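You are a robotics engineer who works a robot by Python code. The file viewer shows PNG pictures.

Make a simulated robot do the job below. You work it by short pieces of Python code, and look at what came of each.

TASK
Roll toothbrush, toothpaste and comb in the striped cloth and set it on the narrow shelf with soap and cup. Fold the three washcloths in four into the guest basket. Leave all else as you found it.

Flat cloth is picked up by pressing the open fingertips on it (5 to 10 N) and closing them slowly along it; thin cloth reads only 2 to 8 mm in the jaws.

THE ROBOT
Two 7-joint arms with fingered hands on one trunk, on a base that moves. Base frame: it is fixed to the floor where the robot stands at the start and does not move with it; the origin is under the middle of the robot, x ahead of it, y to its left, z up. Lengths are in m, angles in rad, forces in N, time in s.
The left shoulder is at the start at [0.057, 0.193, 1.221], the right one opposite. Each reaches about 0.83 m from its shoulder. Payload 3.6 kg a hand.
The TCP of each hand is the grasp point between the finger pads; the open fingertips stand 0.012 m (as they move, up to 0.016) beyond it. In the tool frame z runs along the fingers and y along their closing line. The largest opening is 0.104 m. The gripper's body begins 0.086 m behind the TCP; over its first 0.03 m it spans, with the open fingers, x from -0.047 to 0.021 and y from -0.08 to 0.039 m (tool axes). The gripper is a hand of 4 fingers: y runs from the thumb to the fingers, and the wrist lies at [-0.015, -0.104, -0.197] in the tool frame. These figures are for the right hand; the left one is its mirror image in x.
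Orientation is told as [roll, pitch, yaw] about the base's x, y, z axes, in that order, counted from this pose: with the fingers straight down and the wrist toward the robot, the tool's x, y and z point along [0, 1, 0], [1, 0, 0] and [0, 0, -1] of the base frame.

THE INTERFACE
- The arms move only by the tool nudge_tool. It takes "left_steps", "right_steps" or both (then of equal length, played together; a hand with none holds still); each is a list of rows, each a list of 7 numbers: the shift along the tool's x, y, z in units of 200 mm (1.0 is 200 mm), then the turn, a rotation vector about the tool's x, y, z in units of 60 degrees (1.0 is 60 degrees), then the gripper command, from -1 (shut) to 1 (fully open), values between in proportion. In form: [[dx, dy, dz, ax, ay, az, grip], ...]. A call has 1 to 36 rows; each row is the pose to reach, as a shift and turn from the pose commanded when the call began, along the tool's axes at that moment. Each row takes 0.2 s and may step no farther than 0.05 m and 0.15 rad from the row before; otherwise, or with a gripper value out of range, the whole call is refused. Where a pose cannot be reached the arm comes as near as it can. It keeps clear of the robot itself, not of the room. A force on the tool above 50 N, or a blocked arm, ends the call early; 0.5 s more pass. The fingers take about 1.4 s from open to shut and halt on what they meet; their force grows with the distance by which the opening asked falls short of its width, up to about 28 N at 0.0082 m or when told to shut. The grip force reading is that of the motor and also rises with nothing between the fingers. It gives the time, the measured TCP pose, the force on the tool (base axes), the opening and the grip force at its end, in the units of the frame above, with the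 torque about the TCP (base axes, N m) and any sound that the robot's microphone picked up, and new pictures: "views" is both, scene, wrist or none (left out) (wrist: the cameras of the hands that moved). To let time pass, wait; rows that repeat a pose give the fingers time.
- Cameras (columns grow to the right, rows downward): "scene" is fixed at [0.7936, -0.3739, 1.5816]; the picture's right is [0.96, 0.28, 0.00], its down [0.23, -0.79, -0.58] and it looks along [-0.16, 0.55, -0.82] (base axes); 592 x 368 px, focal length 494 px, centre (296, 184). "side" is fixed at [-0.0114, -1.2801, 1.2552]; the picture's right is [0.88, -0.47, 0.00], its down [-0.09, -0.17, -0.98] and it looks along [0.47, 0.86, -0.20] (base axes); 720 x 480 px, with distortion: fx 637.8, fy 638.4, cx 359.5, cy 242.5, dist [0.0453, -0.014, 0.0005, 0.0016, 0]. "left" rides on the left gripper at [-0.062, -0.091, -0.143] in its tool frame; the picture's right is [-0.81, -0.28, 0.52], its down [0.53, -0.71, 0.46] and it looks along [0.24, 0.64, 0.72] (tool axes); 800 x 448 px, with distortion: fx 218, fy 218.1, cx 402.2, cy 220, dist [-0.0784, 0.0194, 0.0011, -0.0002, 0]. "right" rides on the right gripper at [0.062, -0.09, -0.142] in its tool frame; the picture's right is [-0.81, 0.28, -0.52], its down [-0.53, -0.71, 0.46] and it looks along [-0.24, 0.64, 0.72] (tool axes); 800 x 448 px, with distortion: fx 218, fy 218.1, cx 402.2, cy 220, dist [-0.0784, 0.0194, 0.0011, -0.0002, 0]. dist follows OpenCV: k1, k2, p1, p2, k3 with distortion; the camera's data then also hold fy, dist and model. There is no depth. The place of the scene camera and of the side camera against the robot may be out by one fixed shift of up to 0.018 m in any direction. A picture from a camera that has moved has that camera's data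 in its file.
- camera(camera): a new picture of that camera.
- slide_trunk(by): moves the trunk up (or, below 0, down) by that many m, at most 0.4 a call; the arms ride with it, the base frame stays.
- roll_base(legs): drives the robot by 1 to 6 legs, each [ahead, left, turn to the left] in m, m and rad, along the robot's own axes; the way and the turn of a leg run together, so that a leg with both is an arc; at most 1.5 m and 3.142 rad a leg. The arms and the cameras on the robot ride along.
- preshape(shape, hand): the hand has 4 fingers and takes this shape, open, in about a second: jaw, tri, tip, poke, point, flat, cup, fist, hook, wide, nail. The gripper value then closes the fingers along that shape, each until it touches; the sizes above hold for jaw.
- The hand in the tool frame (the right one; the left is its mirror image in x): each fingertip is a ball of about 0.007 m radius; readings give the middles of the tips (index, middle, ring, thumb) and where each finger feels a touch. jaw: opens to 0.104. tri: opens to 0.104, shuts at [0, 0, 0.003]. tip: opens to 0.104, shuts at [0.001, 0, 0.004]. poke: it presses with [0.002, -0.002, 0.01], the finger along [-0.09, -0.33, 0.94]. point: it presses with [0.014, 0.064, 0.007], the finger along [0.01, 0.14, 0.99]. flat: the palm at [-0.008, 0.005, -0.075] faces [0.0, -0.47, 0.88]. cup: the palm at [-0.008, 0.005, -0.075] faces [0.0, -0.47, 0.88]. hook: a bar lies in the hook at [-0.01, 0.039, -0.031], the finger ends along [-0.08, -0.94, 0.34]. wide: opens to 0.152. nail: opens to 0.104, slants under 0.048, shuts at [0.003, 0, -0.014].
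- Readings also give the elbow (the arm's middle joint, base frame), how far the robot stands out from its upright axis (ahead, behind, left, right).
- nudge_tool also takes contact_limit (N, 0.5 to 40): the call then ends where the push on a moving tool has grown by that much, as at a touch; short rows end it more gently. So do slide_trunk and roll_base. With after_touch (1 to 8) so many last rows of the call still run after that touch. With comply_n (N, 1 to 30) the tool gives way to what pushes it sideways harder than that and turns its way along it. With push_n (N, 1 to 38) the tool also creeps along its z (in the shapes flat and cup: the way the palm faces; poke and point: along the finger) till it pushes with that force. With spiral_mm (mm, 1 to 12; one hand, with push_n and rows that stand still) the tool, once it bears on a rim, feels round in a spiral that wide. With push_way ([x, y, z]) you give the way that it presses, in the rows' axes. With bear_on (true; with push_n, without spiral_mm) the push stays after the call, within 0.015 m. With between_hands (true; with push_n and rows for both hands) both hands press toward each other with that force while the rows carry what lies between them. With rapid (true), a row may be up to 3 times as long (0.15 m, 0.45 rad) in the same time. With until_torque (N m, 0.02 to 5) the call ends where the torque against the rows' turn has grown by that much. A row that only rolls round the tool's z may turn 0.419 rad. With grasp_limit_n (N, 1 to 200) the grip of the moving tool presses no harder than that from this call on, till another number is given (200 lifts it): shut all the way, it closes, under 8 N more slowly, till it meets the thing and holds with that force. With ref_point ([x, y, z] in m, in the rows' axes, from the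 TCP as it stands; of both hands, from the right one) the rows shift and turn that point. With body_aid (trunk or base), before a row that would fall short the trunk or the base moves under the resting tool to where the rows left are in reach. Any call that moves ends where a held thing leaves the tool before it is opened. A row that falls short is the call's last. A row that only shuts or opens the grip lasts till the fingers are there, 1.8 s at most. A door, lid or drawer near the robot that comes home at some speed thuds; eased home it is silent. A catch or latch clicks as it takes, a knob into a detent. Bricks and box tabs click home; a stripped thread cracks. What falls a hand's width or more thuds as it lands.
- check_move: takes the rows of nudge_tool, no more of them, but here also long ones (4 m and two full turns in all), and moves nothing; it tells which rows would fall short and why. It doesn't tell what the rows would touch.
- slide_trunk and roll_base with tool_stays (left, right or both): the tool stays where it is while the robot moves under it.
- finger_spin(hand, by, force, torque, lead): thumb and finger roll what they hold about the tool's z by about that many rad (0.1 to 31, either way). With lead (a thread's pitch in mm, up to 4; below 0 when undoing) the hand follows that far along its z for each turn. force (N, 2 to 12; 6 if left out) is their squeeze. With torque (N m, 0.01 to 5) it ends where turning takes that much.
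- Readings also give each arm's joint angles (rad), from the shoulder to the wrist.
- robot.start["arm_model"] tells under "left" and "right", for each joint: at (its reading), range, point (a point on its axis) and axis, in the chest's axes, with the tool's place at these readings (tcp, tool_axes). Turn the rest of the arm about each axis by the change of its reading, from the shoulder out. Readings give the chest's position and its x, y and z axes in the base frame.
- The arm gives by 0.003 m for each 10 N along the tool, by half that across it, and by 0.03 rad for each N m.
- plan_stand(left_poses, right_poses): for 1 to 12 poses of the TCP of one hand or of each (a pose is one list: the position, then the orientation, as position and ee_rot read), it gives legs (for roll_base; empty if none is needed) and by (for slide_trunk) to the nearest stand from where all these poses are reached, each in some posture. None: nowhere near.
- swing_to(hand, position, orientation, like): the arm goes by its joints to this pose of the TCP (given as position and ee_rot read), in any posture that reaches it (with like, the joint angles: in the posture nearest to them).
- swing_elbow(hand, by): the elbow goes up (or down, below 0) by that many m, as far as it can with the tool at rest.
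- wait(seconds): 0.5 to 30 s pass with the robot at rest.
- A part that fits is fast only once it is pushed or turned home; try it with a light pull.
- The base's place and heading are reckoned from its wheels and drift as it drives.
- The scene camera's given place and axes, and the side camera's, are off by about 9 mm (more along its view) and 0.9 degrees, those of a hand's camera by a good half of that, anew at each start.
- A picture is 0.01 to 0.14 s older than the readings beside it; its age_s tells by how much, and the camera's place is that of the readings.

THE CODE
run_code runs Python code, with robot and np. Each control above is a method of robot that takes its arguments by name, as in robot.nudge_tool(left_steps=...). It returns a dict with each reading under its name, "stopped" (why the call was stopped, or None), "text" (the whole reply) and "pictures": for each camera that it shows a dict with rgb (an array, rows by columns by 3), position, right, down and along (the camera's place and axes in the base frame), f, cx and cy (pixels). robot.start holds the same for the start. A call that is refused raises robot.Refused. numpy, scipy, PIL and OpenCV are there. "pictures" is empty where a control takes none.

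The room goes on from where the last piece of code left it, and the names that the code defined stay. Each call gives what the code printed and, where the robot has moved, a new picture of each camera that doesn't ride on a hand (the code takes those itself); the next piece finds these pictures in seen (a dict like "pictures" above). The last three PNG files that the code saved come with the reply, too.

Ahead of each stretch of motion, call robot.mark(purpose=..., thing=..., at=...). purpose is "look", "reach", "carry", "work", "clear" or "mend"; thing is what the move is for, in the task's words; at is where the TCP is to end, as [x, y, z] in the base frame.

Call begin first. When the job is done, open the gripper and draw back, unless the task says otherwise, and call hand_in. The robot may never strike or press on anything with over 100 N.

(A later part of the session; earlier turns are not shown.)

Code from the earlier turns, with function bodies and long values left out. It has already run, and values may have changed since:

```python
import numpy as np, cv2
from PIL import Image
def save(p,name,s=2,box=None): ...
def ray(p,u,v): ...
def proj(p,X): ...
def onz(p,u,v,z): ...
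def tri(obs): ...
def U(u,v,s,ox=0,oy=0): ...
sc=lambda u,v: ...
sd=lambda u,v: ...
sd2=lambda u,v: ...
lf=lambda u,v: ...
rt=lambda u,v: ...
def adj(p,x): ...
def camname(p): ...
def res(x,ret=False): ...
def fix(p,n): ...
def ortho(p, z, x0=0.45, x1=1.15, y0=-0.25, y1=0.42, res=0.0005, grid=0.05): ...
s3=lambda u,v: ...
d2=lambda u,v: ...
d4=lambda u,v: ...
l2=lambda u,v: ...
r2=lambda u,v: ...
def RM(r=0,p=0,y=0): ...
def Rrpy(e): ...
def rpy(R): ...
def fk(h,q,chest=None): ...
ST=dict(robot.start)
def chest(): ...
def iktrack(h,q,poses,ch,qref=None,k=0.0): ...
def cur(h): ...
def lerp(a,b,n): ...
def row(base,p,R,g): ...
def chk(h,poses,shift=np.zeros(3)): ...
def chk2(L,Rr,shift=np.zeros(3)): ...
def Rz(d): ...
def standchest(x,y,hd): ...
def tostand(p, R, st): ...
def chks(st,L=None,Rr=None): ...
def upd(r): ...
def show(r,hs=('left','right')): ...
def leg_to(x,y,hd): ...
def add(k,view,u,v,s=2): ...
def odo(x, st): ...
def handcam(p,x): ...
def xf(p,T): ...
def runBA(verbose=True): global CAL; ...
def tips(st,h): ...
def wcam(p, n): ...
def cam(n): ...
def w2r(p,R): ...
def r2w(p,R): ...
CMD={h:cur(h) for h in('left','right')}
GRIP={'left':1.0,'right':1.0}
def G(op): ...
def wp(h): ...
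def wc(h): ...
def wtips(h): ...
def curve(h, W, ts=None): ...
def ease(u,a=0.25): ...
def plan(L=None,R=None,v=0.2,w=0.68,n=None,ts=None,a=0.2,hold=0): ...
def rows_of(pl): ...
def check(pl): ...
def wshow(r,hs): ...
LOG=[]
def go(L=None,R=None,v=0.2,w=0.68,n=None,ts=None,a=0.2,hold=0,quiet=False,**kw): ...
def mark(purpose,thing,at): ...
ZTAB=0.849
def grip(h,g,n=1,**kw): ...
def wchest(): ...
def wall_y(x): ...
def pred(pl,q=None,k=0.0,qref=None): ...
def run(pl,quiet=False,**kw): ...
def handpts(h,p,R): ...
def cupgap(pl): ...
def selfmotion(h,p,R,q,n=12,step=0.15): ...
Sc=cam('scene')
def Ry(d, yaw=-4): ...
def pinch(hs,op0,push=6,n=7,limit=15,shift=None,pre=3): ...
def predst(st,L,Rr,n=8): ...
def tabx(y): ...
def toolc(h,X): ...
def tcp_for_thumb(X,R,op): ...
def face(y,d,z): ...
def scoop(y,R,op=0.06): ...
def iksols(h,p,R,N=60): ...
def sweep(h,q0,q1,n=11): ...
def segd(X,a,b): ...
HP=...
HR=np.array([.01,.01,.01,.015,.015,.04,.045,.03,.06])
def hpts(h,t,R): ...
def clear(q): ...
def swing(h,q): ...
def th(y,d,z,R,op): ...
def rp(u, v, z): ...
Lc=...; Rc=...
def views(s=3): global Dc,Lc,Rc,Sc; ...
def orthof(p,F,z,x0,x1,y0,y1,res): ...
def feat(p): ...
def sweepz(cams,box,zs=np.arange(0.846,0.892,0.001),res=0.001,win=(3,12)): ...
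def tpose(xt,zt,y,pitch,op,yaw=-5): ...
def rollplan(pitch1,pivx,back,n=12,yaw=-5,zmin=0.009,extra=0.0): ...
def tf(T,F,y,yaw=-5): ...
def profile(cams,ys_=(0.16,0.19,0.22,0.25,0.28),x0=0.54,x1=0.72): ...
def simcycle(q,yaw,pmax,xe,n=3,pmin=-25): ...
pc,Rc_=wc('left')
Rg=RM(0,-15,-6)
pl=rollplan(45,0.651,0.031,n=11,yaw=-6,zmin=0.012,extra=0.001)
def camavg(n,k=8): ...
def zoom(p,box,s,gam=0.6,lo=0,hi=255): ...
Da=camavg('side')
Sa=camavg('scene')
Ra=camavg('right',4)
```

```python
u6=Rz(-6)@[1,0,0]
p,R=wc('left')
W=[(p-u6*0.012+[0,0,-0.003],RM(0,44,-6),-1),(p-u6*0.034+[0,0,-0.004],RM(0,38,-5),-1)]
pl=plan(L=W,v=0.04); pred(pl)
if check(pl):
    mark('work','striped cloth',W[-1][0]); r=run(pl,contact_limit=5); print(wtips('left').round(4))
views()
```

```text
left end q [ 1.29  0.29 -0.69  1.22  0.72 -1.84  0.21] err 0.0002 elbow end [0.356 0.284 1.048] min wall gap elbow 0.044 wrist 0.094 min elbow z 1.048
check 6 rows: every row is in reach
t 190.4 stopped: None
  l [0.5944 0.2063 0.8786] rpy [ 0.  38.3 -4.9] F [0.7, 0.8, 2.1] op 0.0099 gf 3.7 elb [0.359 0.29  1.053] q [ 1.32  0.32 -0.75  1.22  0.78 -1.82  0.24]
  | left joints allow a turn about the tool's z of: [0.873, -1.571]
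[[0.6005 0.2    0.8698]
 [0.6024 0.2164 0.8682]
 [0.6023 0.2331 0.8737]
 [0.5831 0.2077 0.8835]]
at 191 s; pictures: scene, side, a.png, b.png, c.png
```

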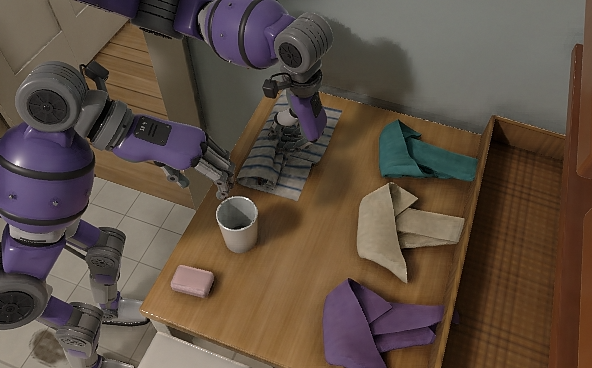

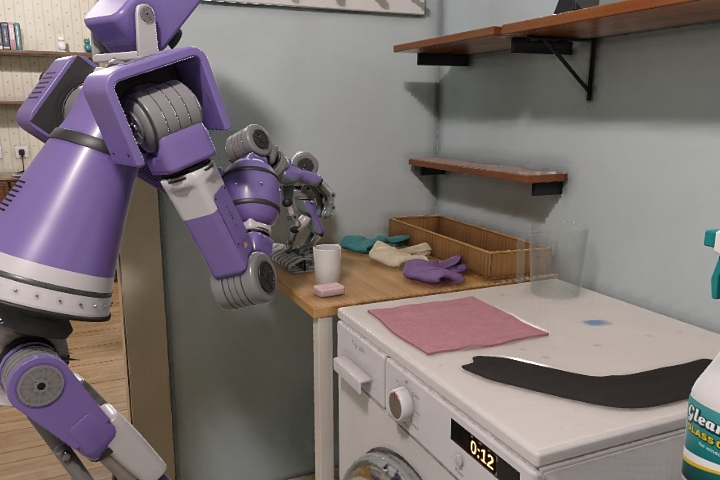

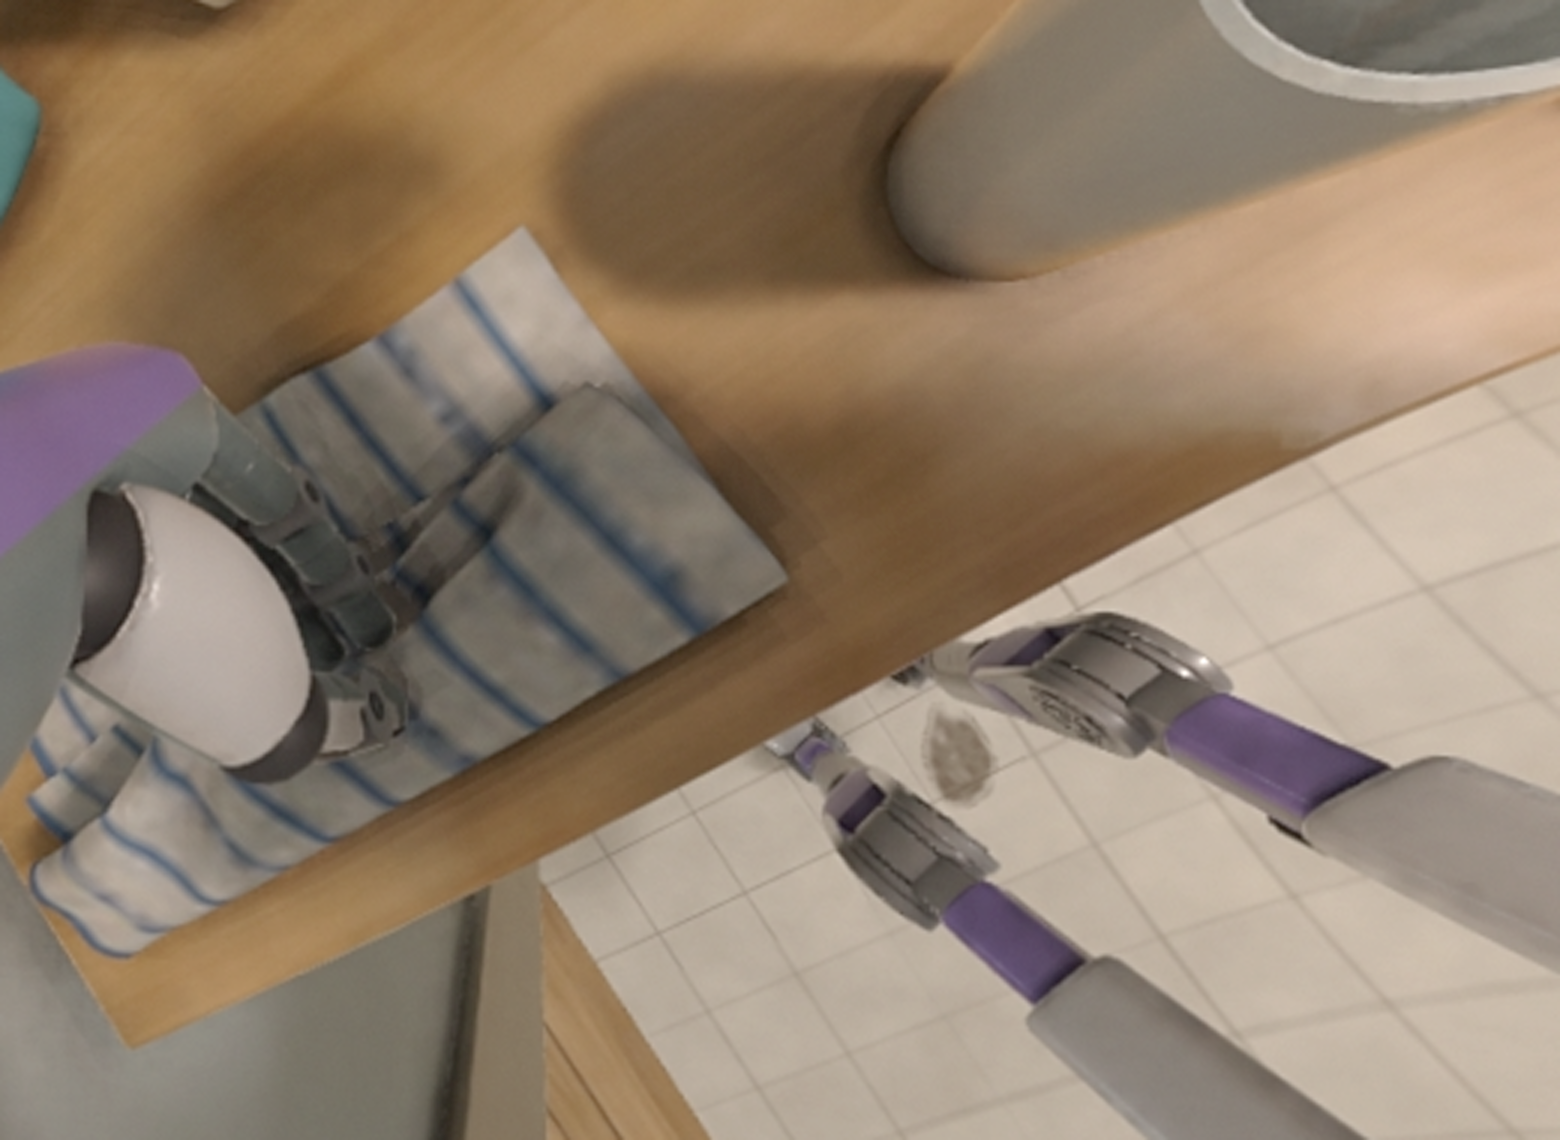

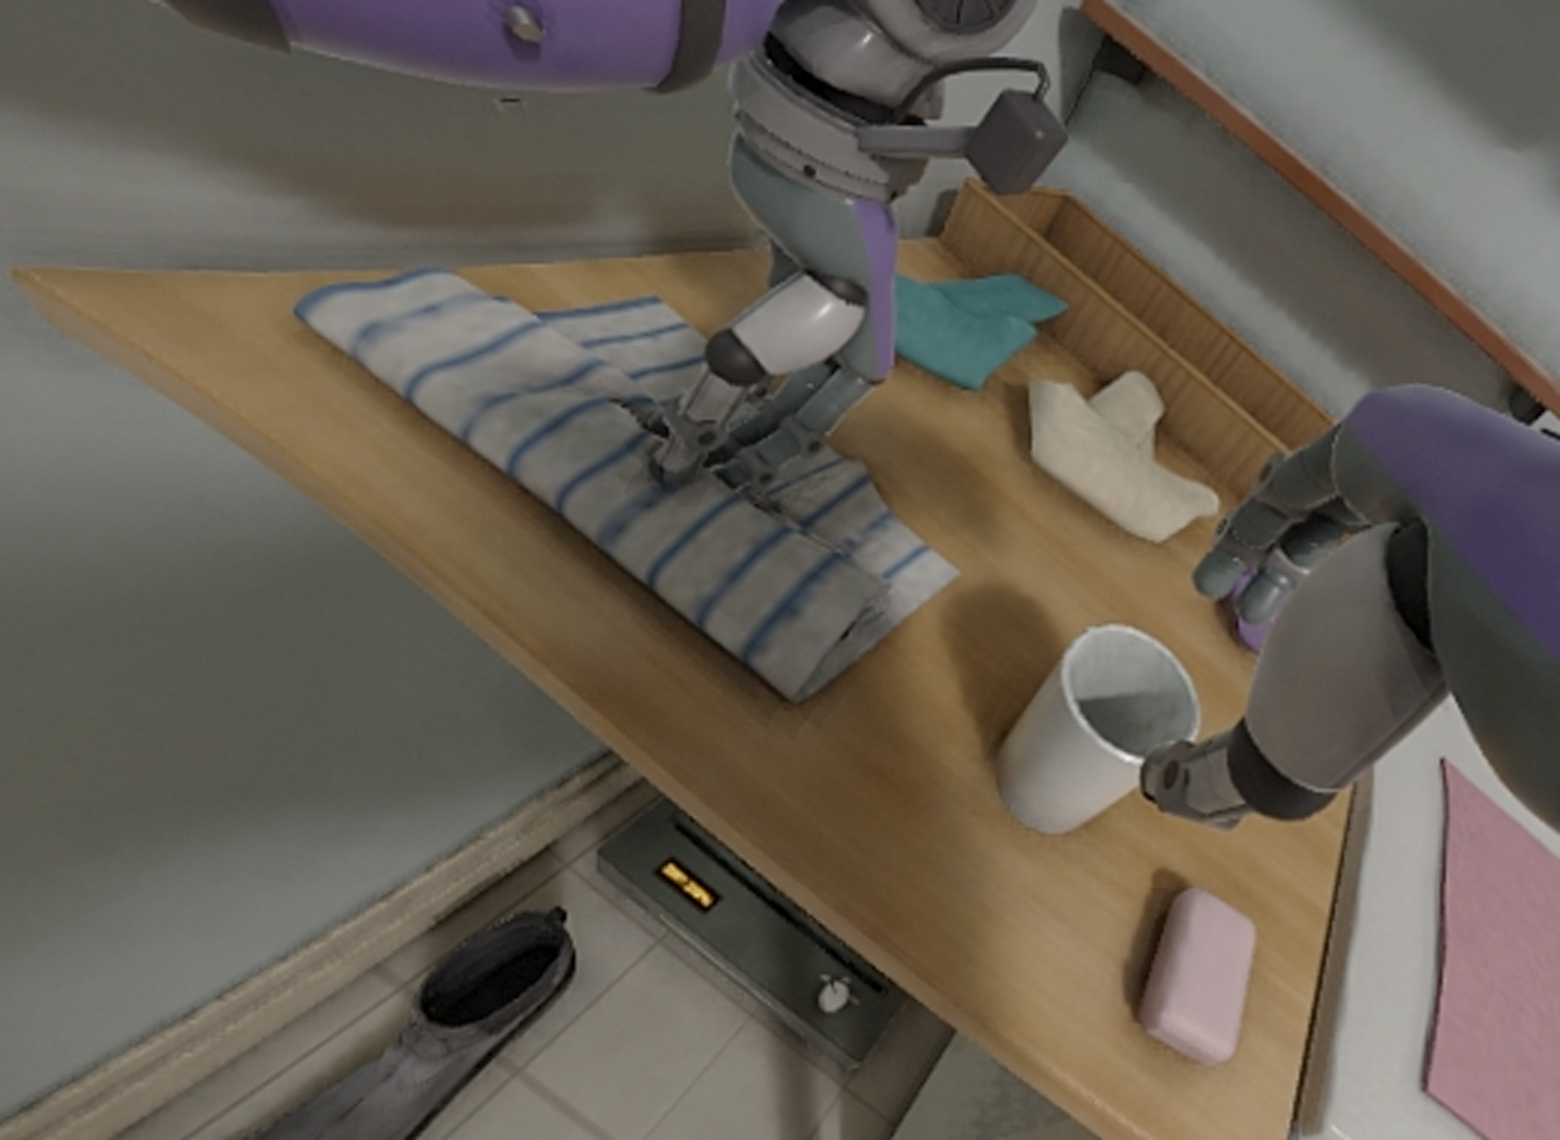

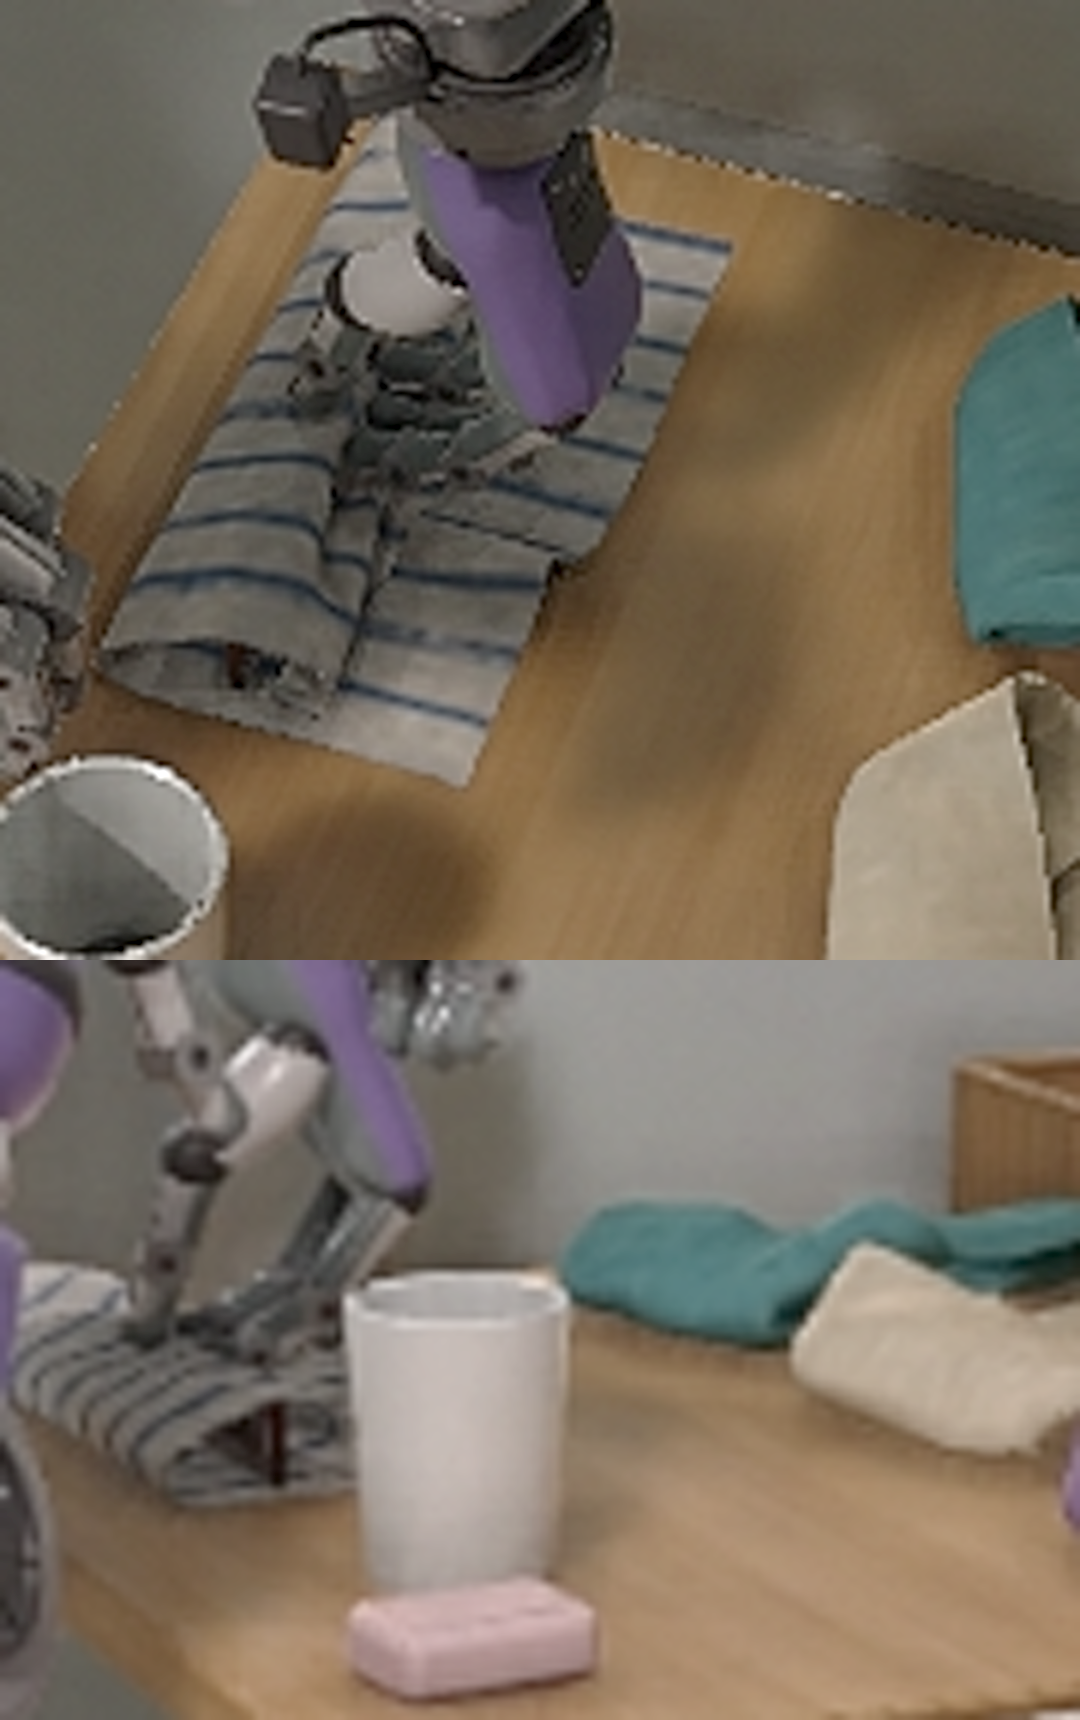

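```python
for s in selfmotion('left',*wp('left'),ST['left_joint angles'],7): print(s)
A=ortho(Sc,0.851,0.50,0.76,0.06,0.38,0.0004,0.02); B=ortho(Rc,0.851,0.50,0.76,0.06,0.38,0.0004,0.02)
Image.fromarray(np.hstack([A,B])).save('b.png')
Image.fromarray(ortho(Lc,0.851,0.50,0.76,0.06,0.38,0.0004,0.02)).save('a.png')
print('wrinkle top',tri([(Sc,*U(597,552,6,220,70)),(Rc,*U(865,462,3,0,40))]), tri([(Sc,*U(567,568,6,220,70)),(Rc,*U(865,462,3,0,40)),(Lc,*U(285,380,3,280,40))]))
print(HP,HR)
```

```text
(-7, array([ 1.67,  0.48, -1.44,  1.21,  1.33, -1.48,  0.43]), array([0.373, 0.333, 1.138]))
(-6, array([ 1.61,  0.47, -1.34,  1.21,  1.26, -1.53,  0.41]), array([0.37 , 0.33 , 1.125]))
(-5, array([ 1.55,  0.45, -1.24,  1.21,  1.18, -1.58,  0.39]), array([0.368, 0.326, 1.112]))
(-4, array([ 1.5 ,  0.44, -1.14,  1.21,  1.1 , -1.63,  0.37]), array([0.365, 0.321, 1.099]))
(-3, array([ 1.45,  0.41, -1.04,  1.21,  1.03, -1.68,  0.34]), array([0.363, 0.315, 1.087]))
(-2, array([ 1.4 ,  0.38, -0.94,  1.21,  0.94, -1.73,  0.31]), array([0.361, 0.307, 1.076]))
(-1, array([ 1.36,  0.35, -0.84,  1.21,  0.86, -1.77,  0.28]), array([0.36 , 0.298, 1.065]))
(1, array([ 1.29,  0.27, -0.66,  1.21,  0.68, -1.85,  0.19]), array([0.357, 0.278, 1.046]))
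(2, array([ 1.25,  0.23, -0.57,  1.21,  0.59, -1.89,  0.14]), array([0.357, 0.266, 1.038]))
(3, array([ 1.23,  0.18, -0.48,  1.21,  0.5 , -1.91,  0.09]), array([0.356, 0.254, 1.031]))
(4, array([ 1.2 ,  0.14, -0.4 ,  1.21,  0.4 , -1.94,  0.04]), array([0.357, 0.241, 1.026]))
(5, array([ 1.19,  0.09, -0.32,  1.21,  0.3 , -1.96, -0.02]), array([0.357, 0.228, 1.021]))
(6, array([ 1.17,  0.04, -0.24,  1.21,  0.21, -1.97, -0.08]), array([0.358, 0.215, 1.018]))
(7, array([ 1.16, -0.01, -0.16,  1.21,  0.11, -1.98, -0.13]), array([0.359, 0.201, 1.016]))
wrinkle top (array([0.6770693 , 0.18538168, 0.85933598]), [3.3, 3.3]) (array([0.67077182, 0.17924013, 0.86267075]), [0.7, 0.6, 0.1])
[[ 0.     0.04   0.005]
 [-0.028  0.04   0.   ]
 [ 0.    -0.04   0.005]
 [ 0.     0.05  -0.035]
 [ 0.    -0.055 -0.05 ]
 [-0.012  0.    -0.085]
 [-0.012 -0.06  -0.13 ]
 [ 0.062 -0.091 -0.143]
 [-0.015 -0.104 -0.197]] [0.01  0.01  0.01  0.015 0.015 0.04  0.045 0.03  0.06 ]
at 191 s; pictures: b.png, a.png
```

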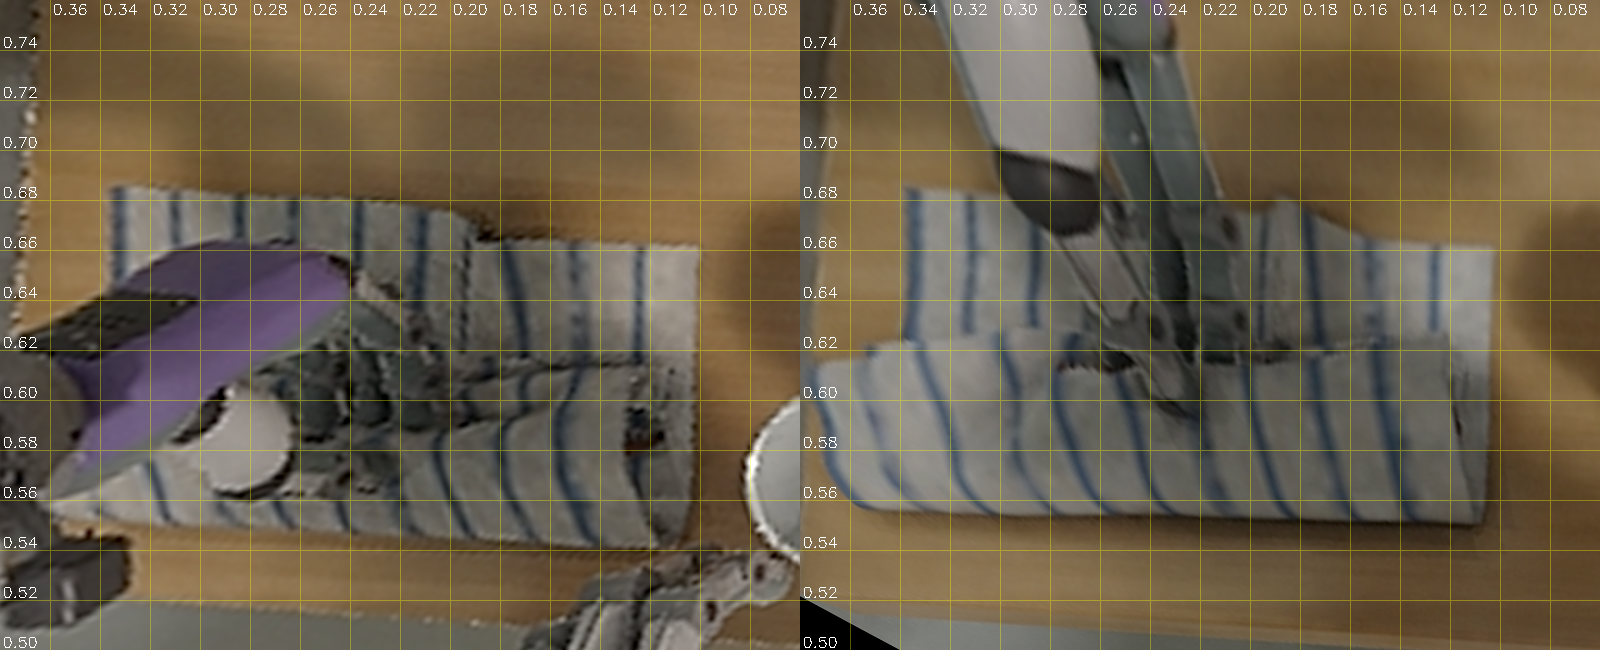

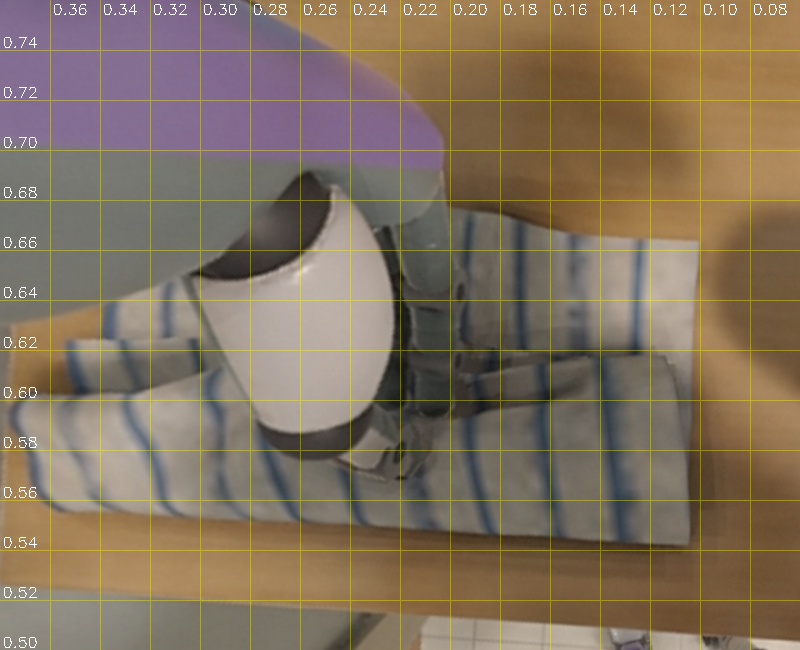

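```python
ch=wchest(); qR=np.array(ST['right_joint angles']); a0=fk('right',qR,ch)[:2]
for roll,pit,yaw in [(0,0,10),(0,10,20),(15,10,20),(15,10,40),(25,10,30),(25,15,50),(10,5,50)]:
    b=(np.array([0.675,0.178,0.864]),RM(roll,pit,yaw)); e=(np.array([0.555,0.16,0.89]),RM(roll,-30,yaw))
    o=iktrack('right',qR,lerp(a0,b,12),ch); o2=iktrack('right',o[-1][0],lerp(b,e,10),ch)
    S=iksols('right',*b,N=25); S=[s for s in S if s[0][5]<0 and abs(s[0][4])<2]
    S.sort(key=lambda s:s[2][3][2])
    print((roll,pit,yaw),'flipped:',o[-1][0].round(2),'err %.3f'%max(x[1] for x in o),o[-1][2][3].round(2),'-> end',o2[-1][0].round(2),'err %.3f'%max(x[1] for x in o2))
    for s in S[:1]+S[-1:]: print('      unflipped',s[0].round(2),s[2][3].round(2))
print(ST['chest position'],ST['trunk travel left (down, up)'])
```

```text
(0, 0, 10) flipped: [ 1.08 -0.31 -0.53  1.12  2.86  1.33 -2.48] err 0.000 [ 0.38 -0.07  1.01] -> end [ 0.59 -0.11 -0.95  1.77  2.27  1.28 -2.18] err 0.000
      unflipped [ 1.04 -0.4  -0.39  1.12 -0.41 -1.3   0.56] [ 0.37 -0.05  1.01]
      unflipped [ 2.14 -0.29 -2.57  1.12  1.41 -0.67  1.76] [ 0.47 -0.05  1.25]
(0, 10, 20) flipped: [ 1.12 -0.4  -0.3   1.03  2.86  1.36 -2.81] err 0.016 [ 0.38 -0.05  1.03] -> end [ 0.39 -0.2  -0.72  1.86  2.37  0.96 -2.54] err 0.001
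      unflipped [ 1.18 -0.4  -0.3   0.94 -0.21 -1.35  0.34] [ 0.4  -0.04  1.04]
      unflipped [ 2.06 -0.22 -2.44  0.94  1.74 -0.67  1.12] [ 0.48 -0.07  1.23]
(15, 10, 20) flipped: [ 0.99 -0.4  -0.23  1.2   2.86  1.31 -2.75] err 0.057 [ 0.36 -0.05  1.  ] -> end [ 0.26 -0.3  -0.48  1.93  2.83  0.72 -2.94] err 0.047
      unflipped [ 1.24 -0.08 -0.71  1.06  0.41 -1.25  0.64] [ 0.44 -0.12  1.03]
      unflipped [ 2.12 -0.14 -2.56  1.06  1.99 -0.35  1.11] [ 0.5  -0.09  1.24]
(15, 10, 40) flipped: [ 0.96 -0.4  -0.27  1.22  2.86  1.31 -3.  ] err 0.110 [ 0.35 -0.05  1.  ] -> end [ 2.01  0.2  -2.43  1.92  2.79  1.   -0.6 ] err 0.105
      unflipped [ 1.23 -0.3  -0.19  0.89  0.22 -1.31 -0.05] [ 0.42 -0.07  1.04]
      unflipped [ 1.92  0.   -2.14  0.89  1.98 -0.57  0.39] [ 0.51 -0.13  1.19]
(25, 10, 30) flipped: [ 0.81 -0.4  -0.11  1.46  2.86  1.27 -2.99] err 0.126 [ 0.37 -0.05  1.01] -> end [ 1.97  0.21 -2.43  1.91  2.74  1.07 -0.44] err 0.119
      unflipped [ 1.2  -0.13 -0.45  0.99  0.52 -1.22  0.3 ] [ 0.43 -0.12  1.03]
      unflipped [ 1.65  0.16 -1.59  0.99  1.4  -0.73  0.7 ] [ 0.5  -0.17  1.12]
(25, 15, 50) flipped: [ 0.97 -0.4  -0.26  1.2   2.86  1.38 -3.  ] err 0.175 [ 0.35 -0.05  1.  ] -> end [ 1.56  0.56 -1.83  1.77  2.61  0.3  -0.99] err 0.172
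(10, 5, 50) flipped: [ 0.96 -0.4  -0.38  1.17  2.86  1.23 -3.  ] err 0.124 [ 0.35 -0.05  1.  ] -> end [ 2.03  0.23 -2.42  1.89  2.7   0.86 -0.67] err 0.422
      unflipped [ 1.2  -0.24 -0.31  0.95  0.35 -1.27 -0.21] [ 0.42 -0.09  1.03]
      unflipped [ 1.76  0.09 -1.76  0.95  1.53 -0.7   0.28] [ 0.51 -0.15  1.15]
[0.1478, -0.0352, 1.23] [-0.451, 0.085]
at 191 s; pictures: none, as the robot has not moved
```

```python
def fpose(h,xf,yf,zf,R,op,k=0):
    # pose with the index tip's middle at the given place (zf over the table)
    tl=np.array([0.006*(1 if h=='right' else -1),op/2+0.0075,0.004]); return (np.array([xf,yf,ZTAB+zf])-R@tl,R,G(op))
def handgap(pL,pR):
    A=hpts('left',pL[0],pL[1]); B=hpts('right',pR[0],pR[1]); return (np.linalg.norm(A[:,None]-B[None],axis=2)-HR[:,None]-HR[None]).min()
GRIP['left']=G(0.008)
WL=[(np.array([0.590,0.2065,0.879]),RM(0,28,-5),G(0.012)),(np.array([0.600,0.208,0.888]),RM(0,20,-4),G(0.045)),(np.array([0.645,0.25,0.912]),RM(0,20,0),G(0.05)),fpose('left',0.708,0.283,0.022,RM(0,22,2),0.05)]
plL=plan(L=WL,v=0.15); pred(plL); check(plL)
for roll,pit,yaw in [(0,0,10),(0,6,5),(-5,6,0),(0,8,10),(5,4,5)]:
    Rr_=RM(roll,pit,yaw); WR=[(np.array([0.64,0.11,0.97]),RM(roll,-3,yaw),G(0.05)),fpose('right',0.695,0.179,0.03,Rr_,0.05),fpose('right',0.69,0.179,0.009,Rr_,0.05)]
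    pl=plan(L=[WL[-1]]*3,R=WR,v=0.2,ts=[0.4,0.8,1]); print((roll,pit,yaw),'gap %.3f'%handgap(WL[-1],WR[-1])); pred({'right':pl['right']}); check(pl)
```

```text
left end q [ 1.41  0.35 -0.66  0.96  0.71 -1.48  0.11] err 0.0002 elbow end [0.367 0.303 1.082] min wall gap elbow 0.008 wrist 0.010 min elbow z 1.029
check 11 rows: every row is in reach
(0, 0, 10) gap 0.037
right end q [ 1.   -0.3  -0.53  1.24  2.83  1.38 -2.51] err 0.0001 elbow end [ 0.368 -0.073  0.994] min wall gap elbow 0.396 wrist 0.184 min elbow z 0.937
check 13 rows: every row is in reach
(0, 6, 5) gap 0.018
right end q [ 1.09 -0.35 -0.48  1.12  2.85  1.46 -2.45] err 0.0002 elbow end [ 0.382 -0.058  1.015] min wall gap elbow 0.381 wrist 0.169 min elbow z 0.937
check 13 rows: every row is in reach
(-5, 6, 0) gap 0.002
right end q [ 1.17 -0.38 -0.56  0.98  2.83  1.51 -2.32] err 0.0001 elbow end [ 0.392 -0.045  1.035] min wall gap elbow 0.368 wrist 0.142 min elbow z 0.938
check 13 rows: right hand would fall short: row 8, 9, 10, 11, 12, 13 (row 8: the arm would meet the other arm; short by 0.004 m and 0.0 rad; the last pose is in reach with the trunk moved by -0.2 m; with body_aid the robot looks for a place from which the rows are in reach)
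(0, 8, 10) gap 0.018
right end q [ 1.09 -0.37 -0.39  1.11  2.85  1.44 -2.6 ] err 0.0001 elbow end [ 0.379 -0.052  1.018] min wall gap elbow 0.376 wrist 0.177 min elbow z 0.937
check 13 rows: every row is in reach
(5, 4, 5) gap 0.026
right end q [ 1.01 -0.33 -0.45  1.22  2.85  1.4  -2.45] err 0.0001 elbow end [ 0.368 -0.066  0.999] min wall gap elbow 0.389 wrist 0.188 min elbow z 0.937
check 13 rows: every row is in reach
at 195 s; pictures: scene, side
```

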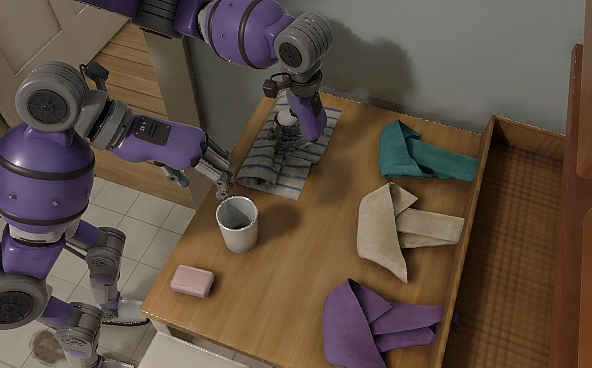

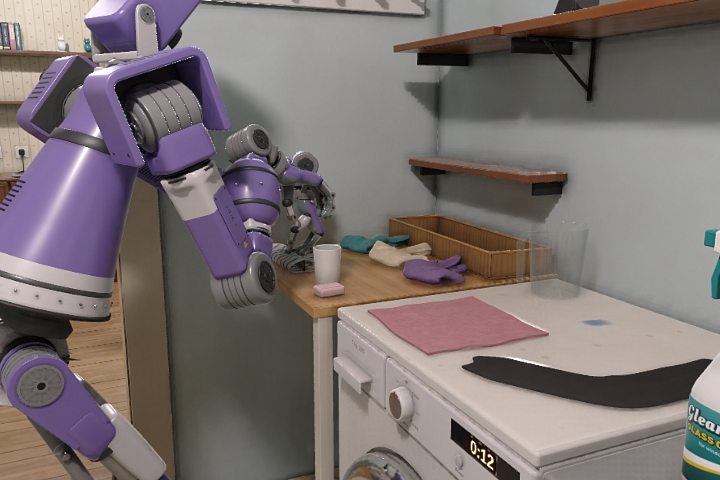

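```python
WL=[(np.array([0.590,0.2065,0.879]),RM(0,28,-5),G(0.012)),(np.array([0.600,0.208,0.888]),RM(0,20,-4),G(0.045)),(np.array([0.648,0.25,0.912]),RM(1,20,0),G(0.05)),fpose('left',0.708,0.281,0.024,RM(2,22,2),0.05)]
mark('reach','striped cloth',WL[-1][0])
r=upd(robot.swing_elbow(hand='left',by=-0.026)); wshow(r,['left'])
r=upd(robot.preshape(shape='tip',hand='right')); GRIP['right']=1.0; wshow(r,['right']); print(ST['right_fingertips'])
Rr_=RM(2,3,9)
WR=[(np.array([0.558,0.005,1.002]),RM(0,-15,10),G(0.09)),(np.array([0.58,0.03,1.0]),RM(0,-12,10),G(0.07)),(np.array([0.645,0.115,0.975]),RM(1,-3,10),G(0.05)),fpose('right',0.700,0.178,0.034,Rr_,0.045)]
pl=plan(L=WL,R=WR,v=0.2,ts=[0.16,0.36,0.66,1]); pred(pl); cupgap({'right':pl['right']}); print(min(handgap(a,b) for a,b in zip(pl['left'],pl['right'])))
if check(pl):
    r=run(pl); print(wtips('right').round(4))
views()
```

```text
t 196.4 stopped: None
  l [0.5949 0.2071 0.8773] rpy [-0.2 37.8 -5. ] F [1.0, 0.7, 2.5] op 0.0069 gf 3.3 elb [0.356 0.255 1.03 ] q [ 1.22  0.19 -0.49  1.22  0.51 -1.92  0.1 ]
  | left_touch: [-, -, -, [0.0006, -0.0052, 0.0031]]
t 197.4 stopped: None
  r [ 5.5060e-01 -4.0000e-04  1.0013e+00] rpy [  0.6 -15.1   9.8] F [-0.2, 0.5, -0.7] op 0.0965 gf 0.2 elb [ 0.332 -0.202  0.935] q [ 0.74  0.1  -0.62  2.42  2.85  1.89 -2.62]
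  | left_touch: [-, -, -, [-0.0002, -0.0049, 0.0027]]
[[0.0012, 0.0566, 0.0032], [-0.0086, -0.0044, -0.0433], [-0.0248, -0.0074, -0.0512], [0.0003, -0.0594, 0.0026]]
left end q [ 1.35  0.24 -0.42  0.98  0.46 -1.56  0.  ] err 0.0001 elbow end [0.371 0.276 1.064] min wall gap elbow 0.046 wrist 0.019 min elbow z 0.995
right end q [ 1.08 -0.34 -0.43  1.21  2.86  1.43 -2.56] err 0.0002 elbow end [ 0.38  -0.061  1.011] min wall gap elbow 0.387 wrist 0.186 min elbow z 0.935
right cup gap 0.057
0.008242405113563903
check 14 rows: every row is in reach
t 201.1 stopped: None
  l [0.6782 0.2843 0.8883] rpy [ 1.7 22.1  1.7] F [-0.6, 0.2, -0.6] op 0.049 gf 0.0 elb [0.368 0.276 1.067] q [ 1.35  0.25 -0.44  0.99  0.48 -1.56  0.01]
  r [0.6744 0.1676 0.8903] rpy [2.3 2.6 9.4] F [-0.8, -0.2, -0.1] op 0.0454 gf 0.1 elb [ 0.381 -0.062  1.009] q [ 1.07 -0.34 -0.42  1.21  2.86  1.43 -2.57]
  | left joints allow a turn about the tool's z of: [0.524, -0.175]
  | right joints allow a turn about the tool's z of: [0.0, 0.0]
[[0.7024 0.172  0.8852]
 [0.674  0.1571 0.9375]
 [0.6742 0.1395 0.9442]
 [0.6442 0.1629 0.8887]]
at 201 s; pictures: scene, side, a.png, b.png, c.png
```

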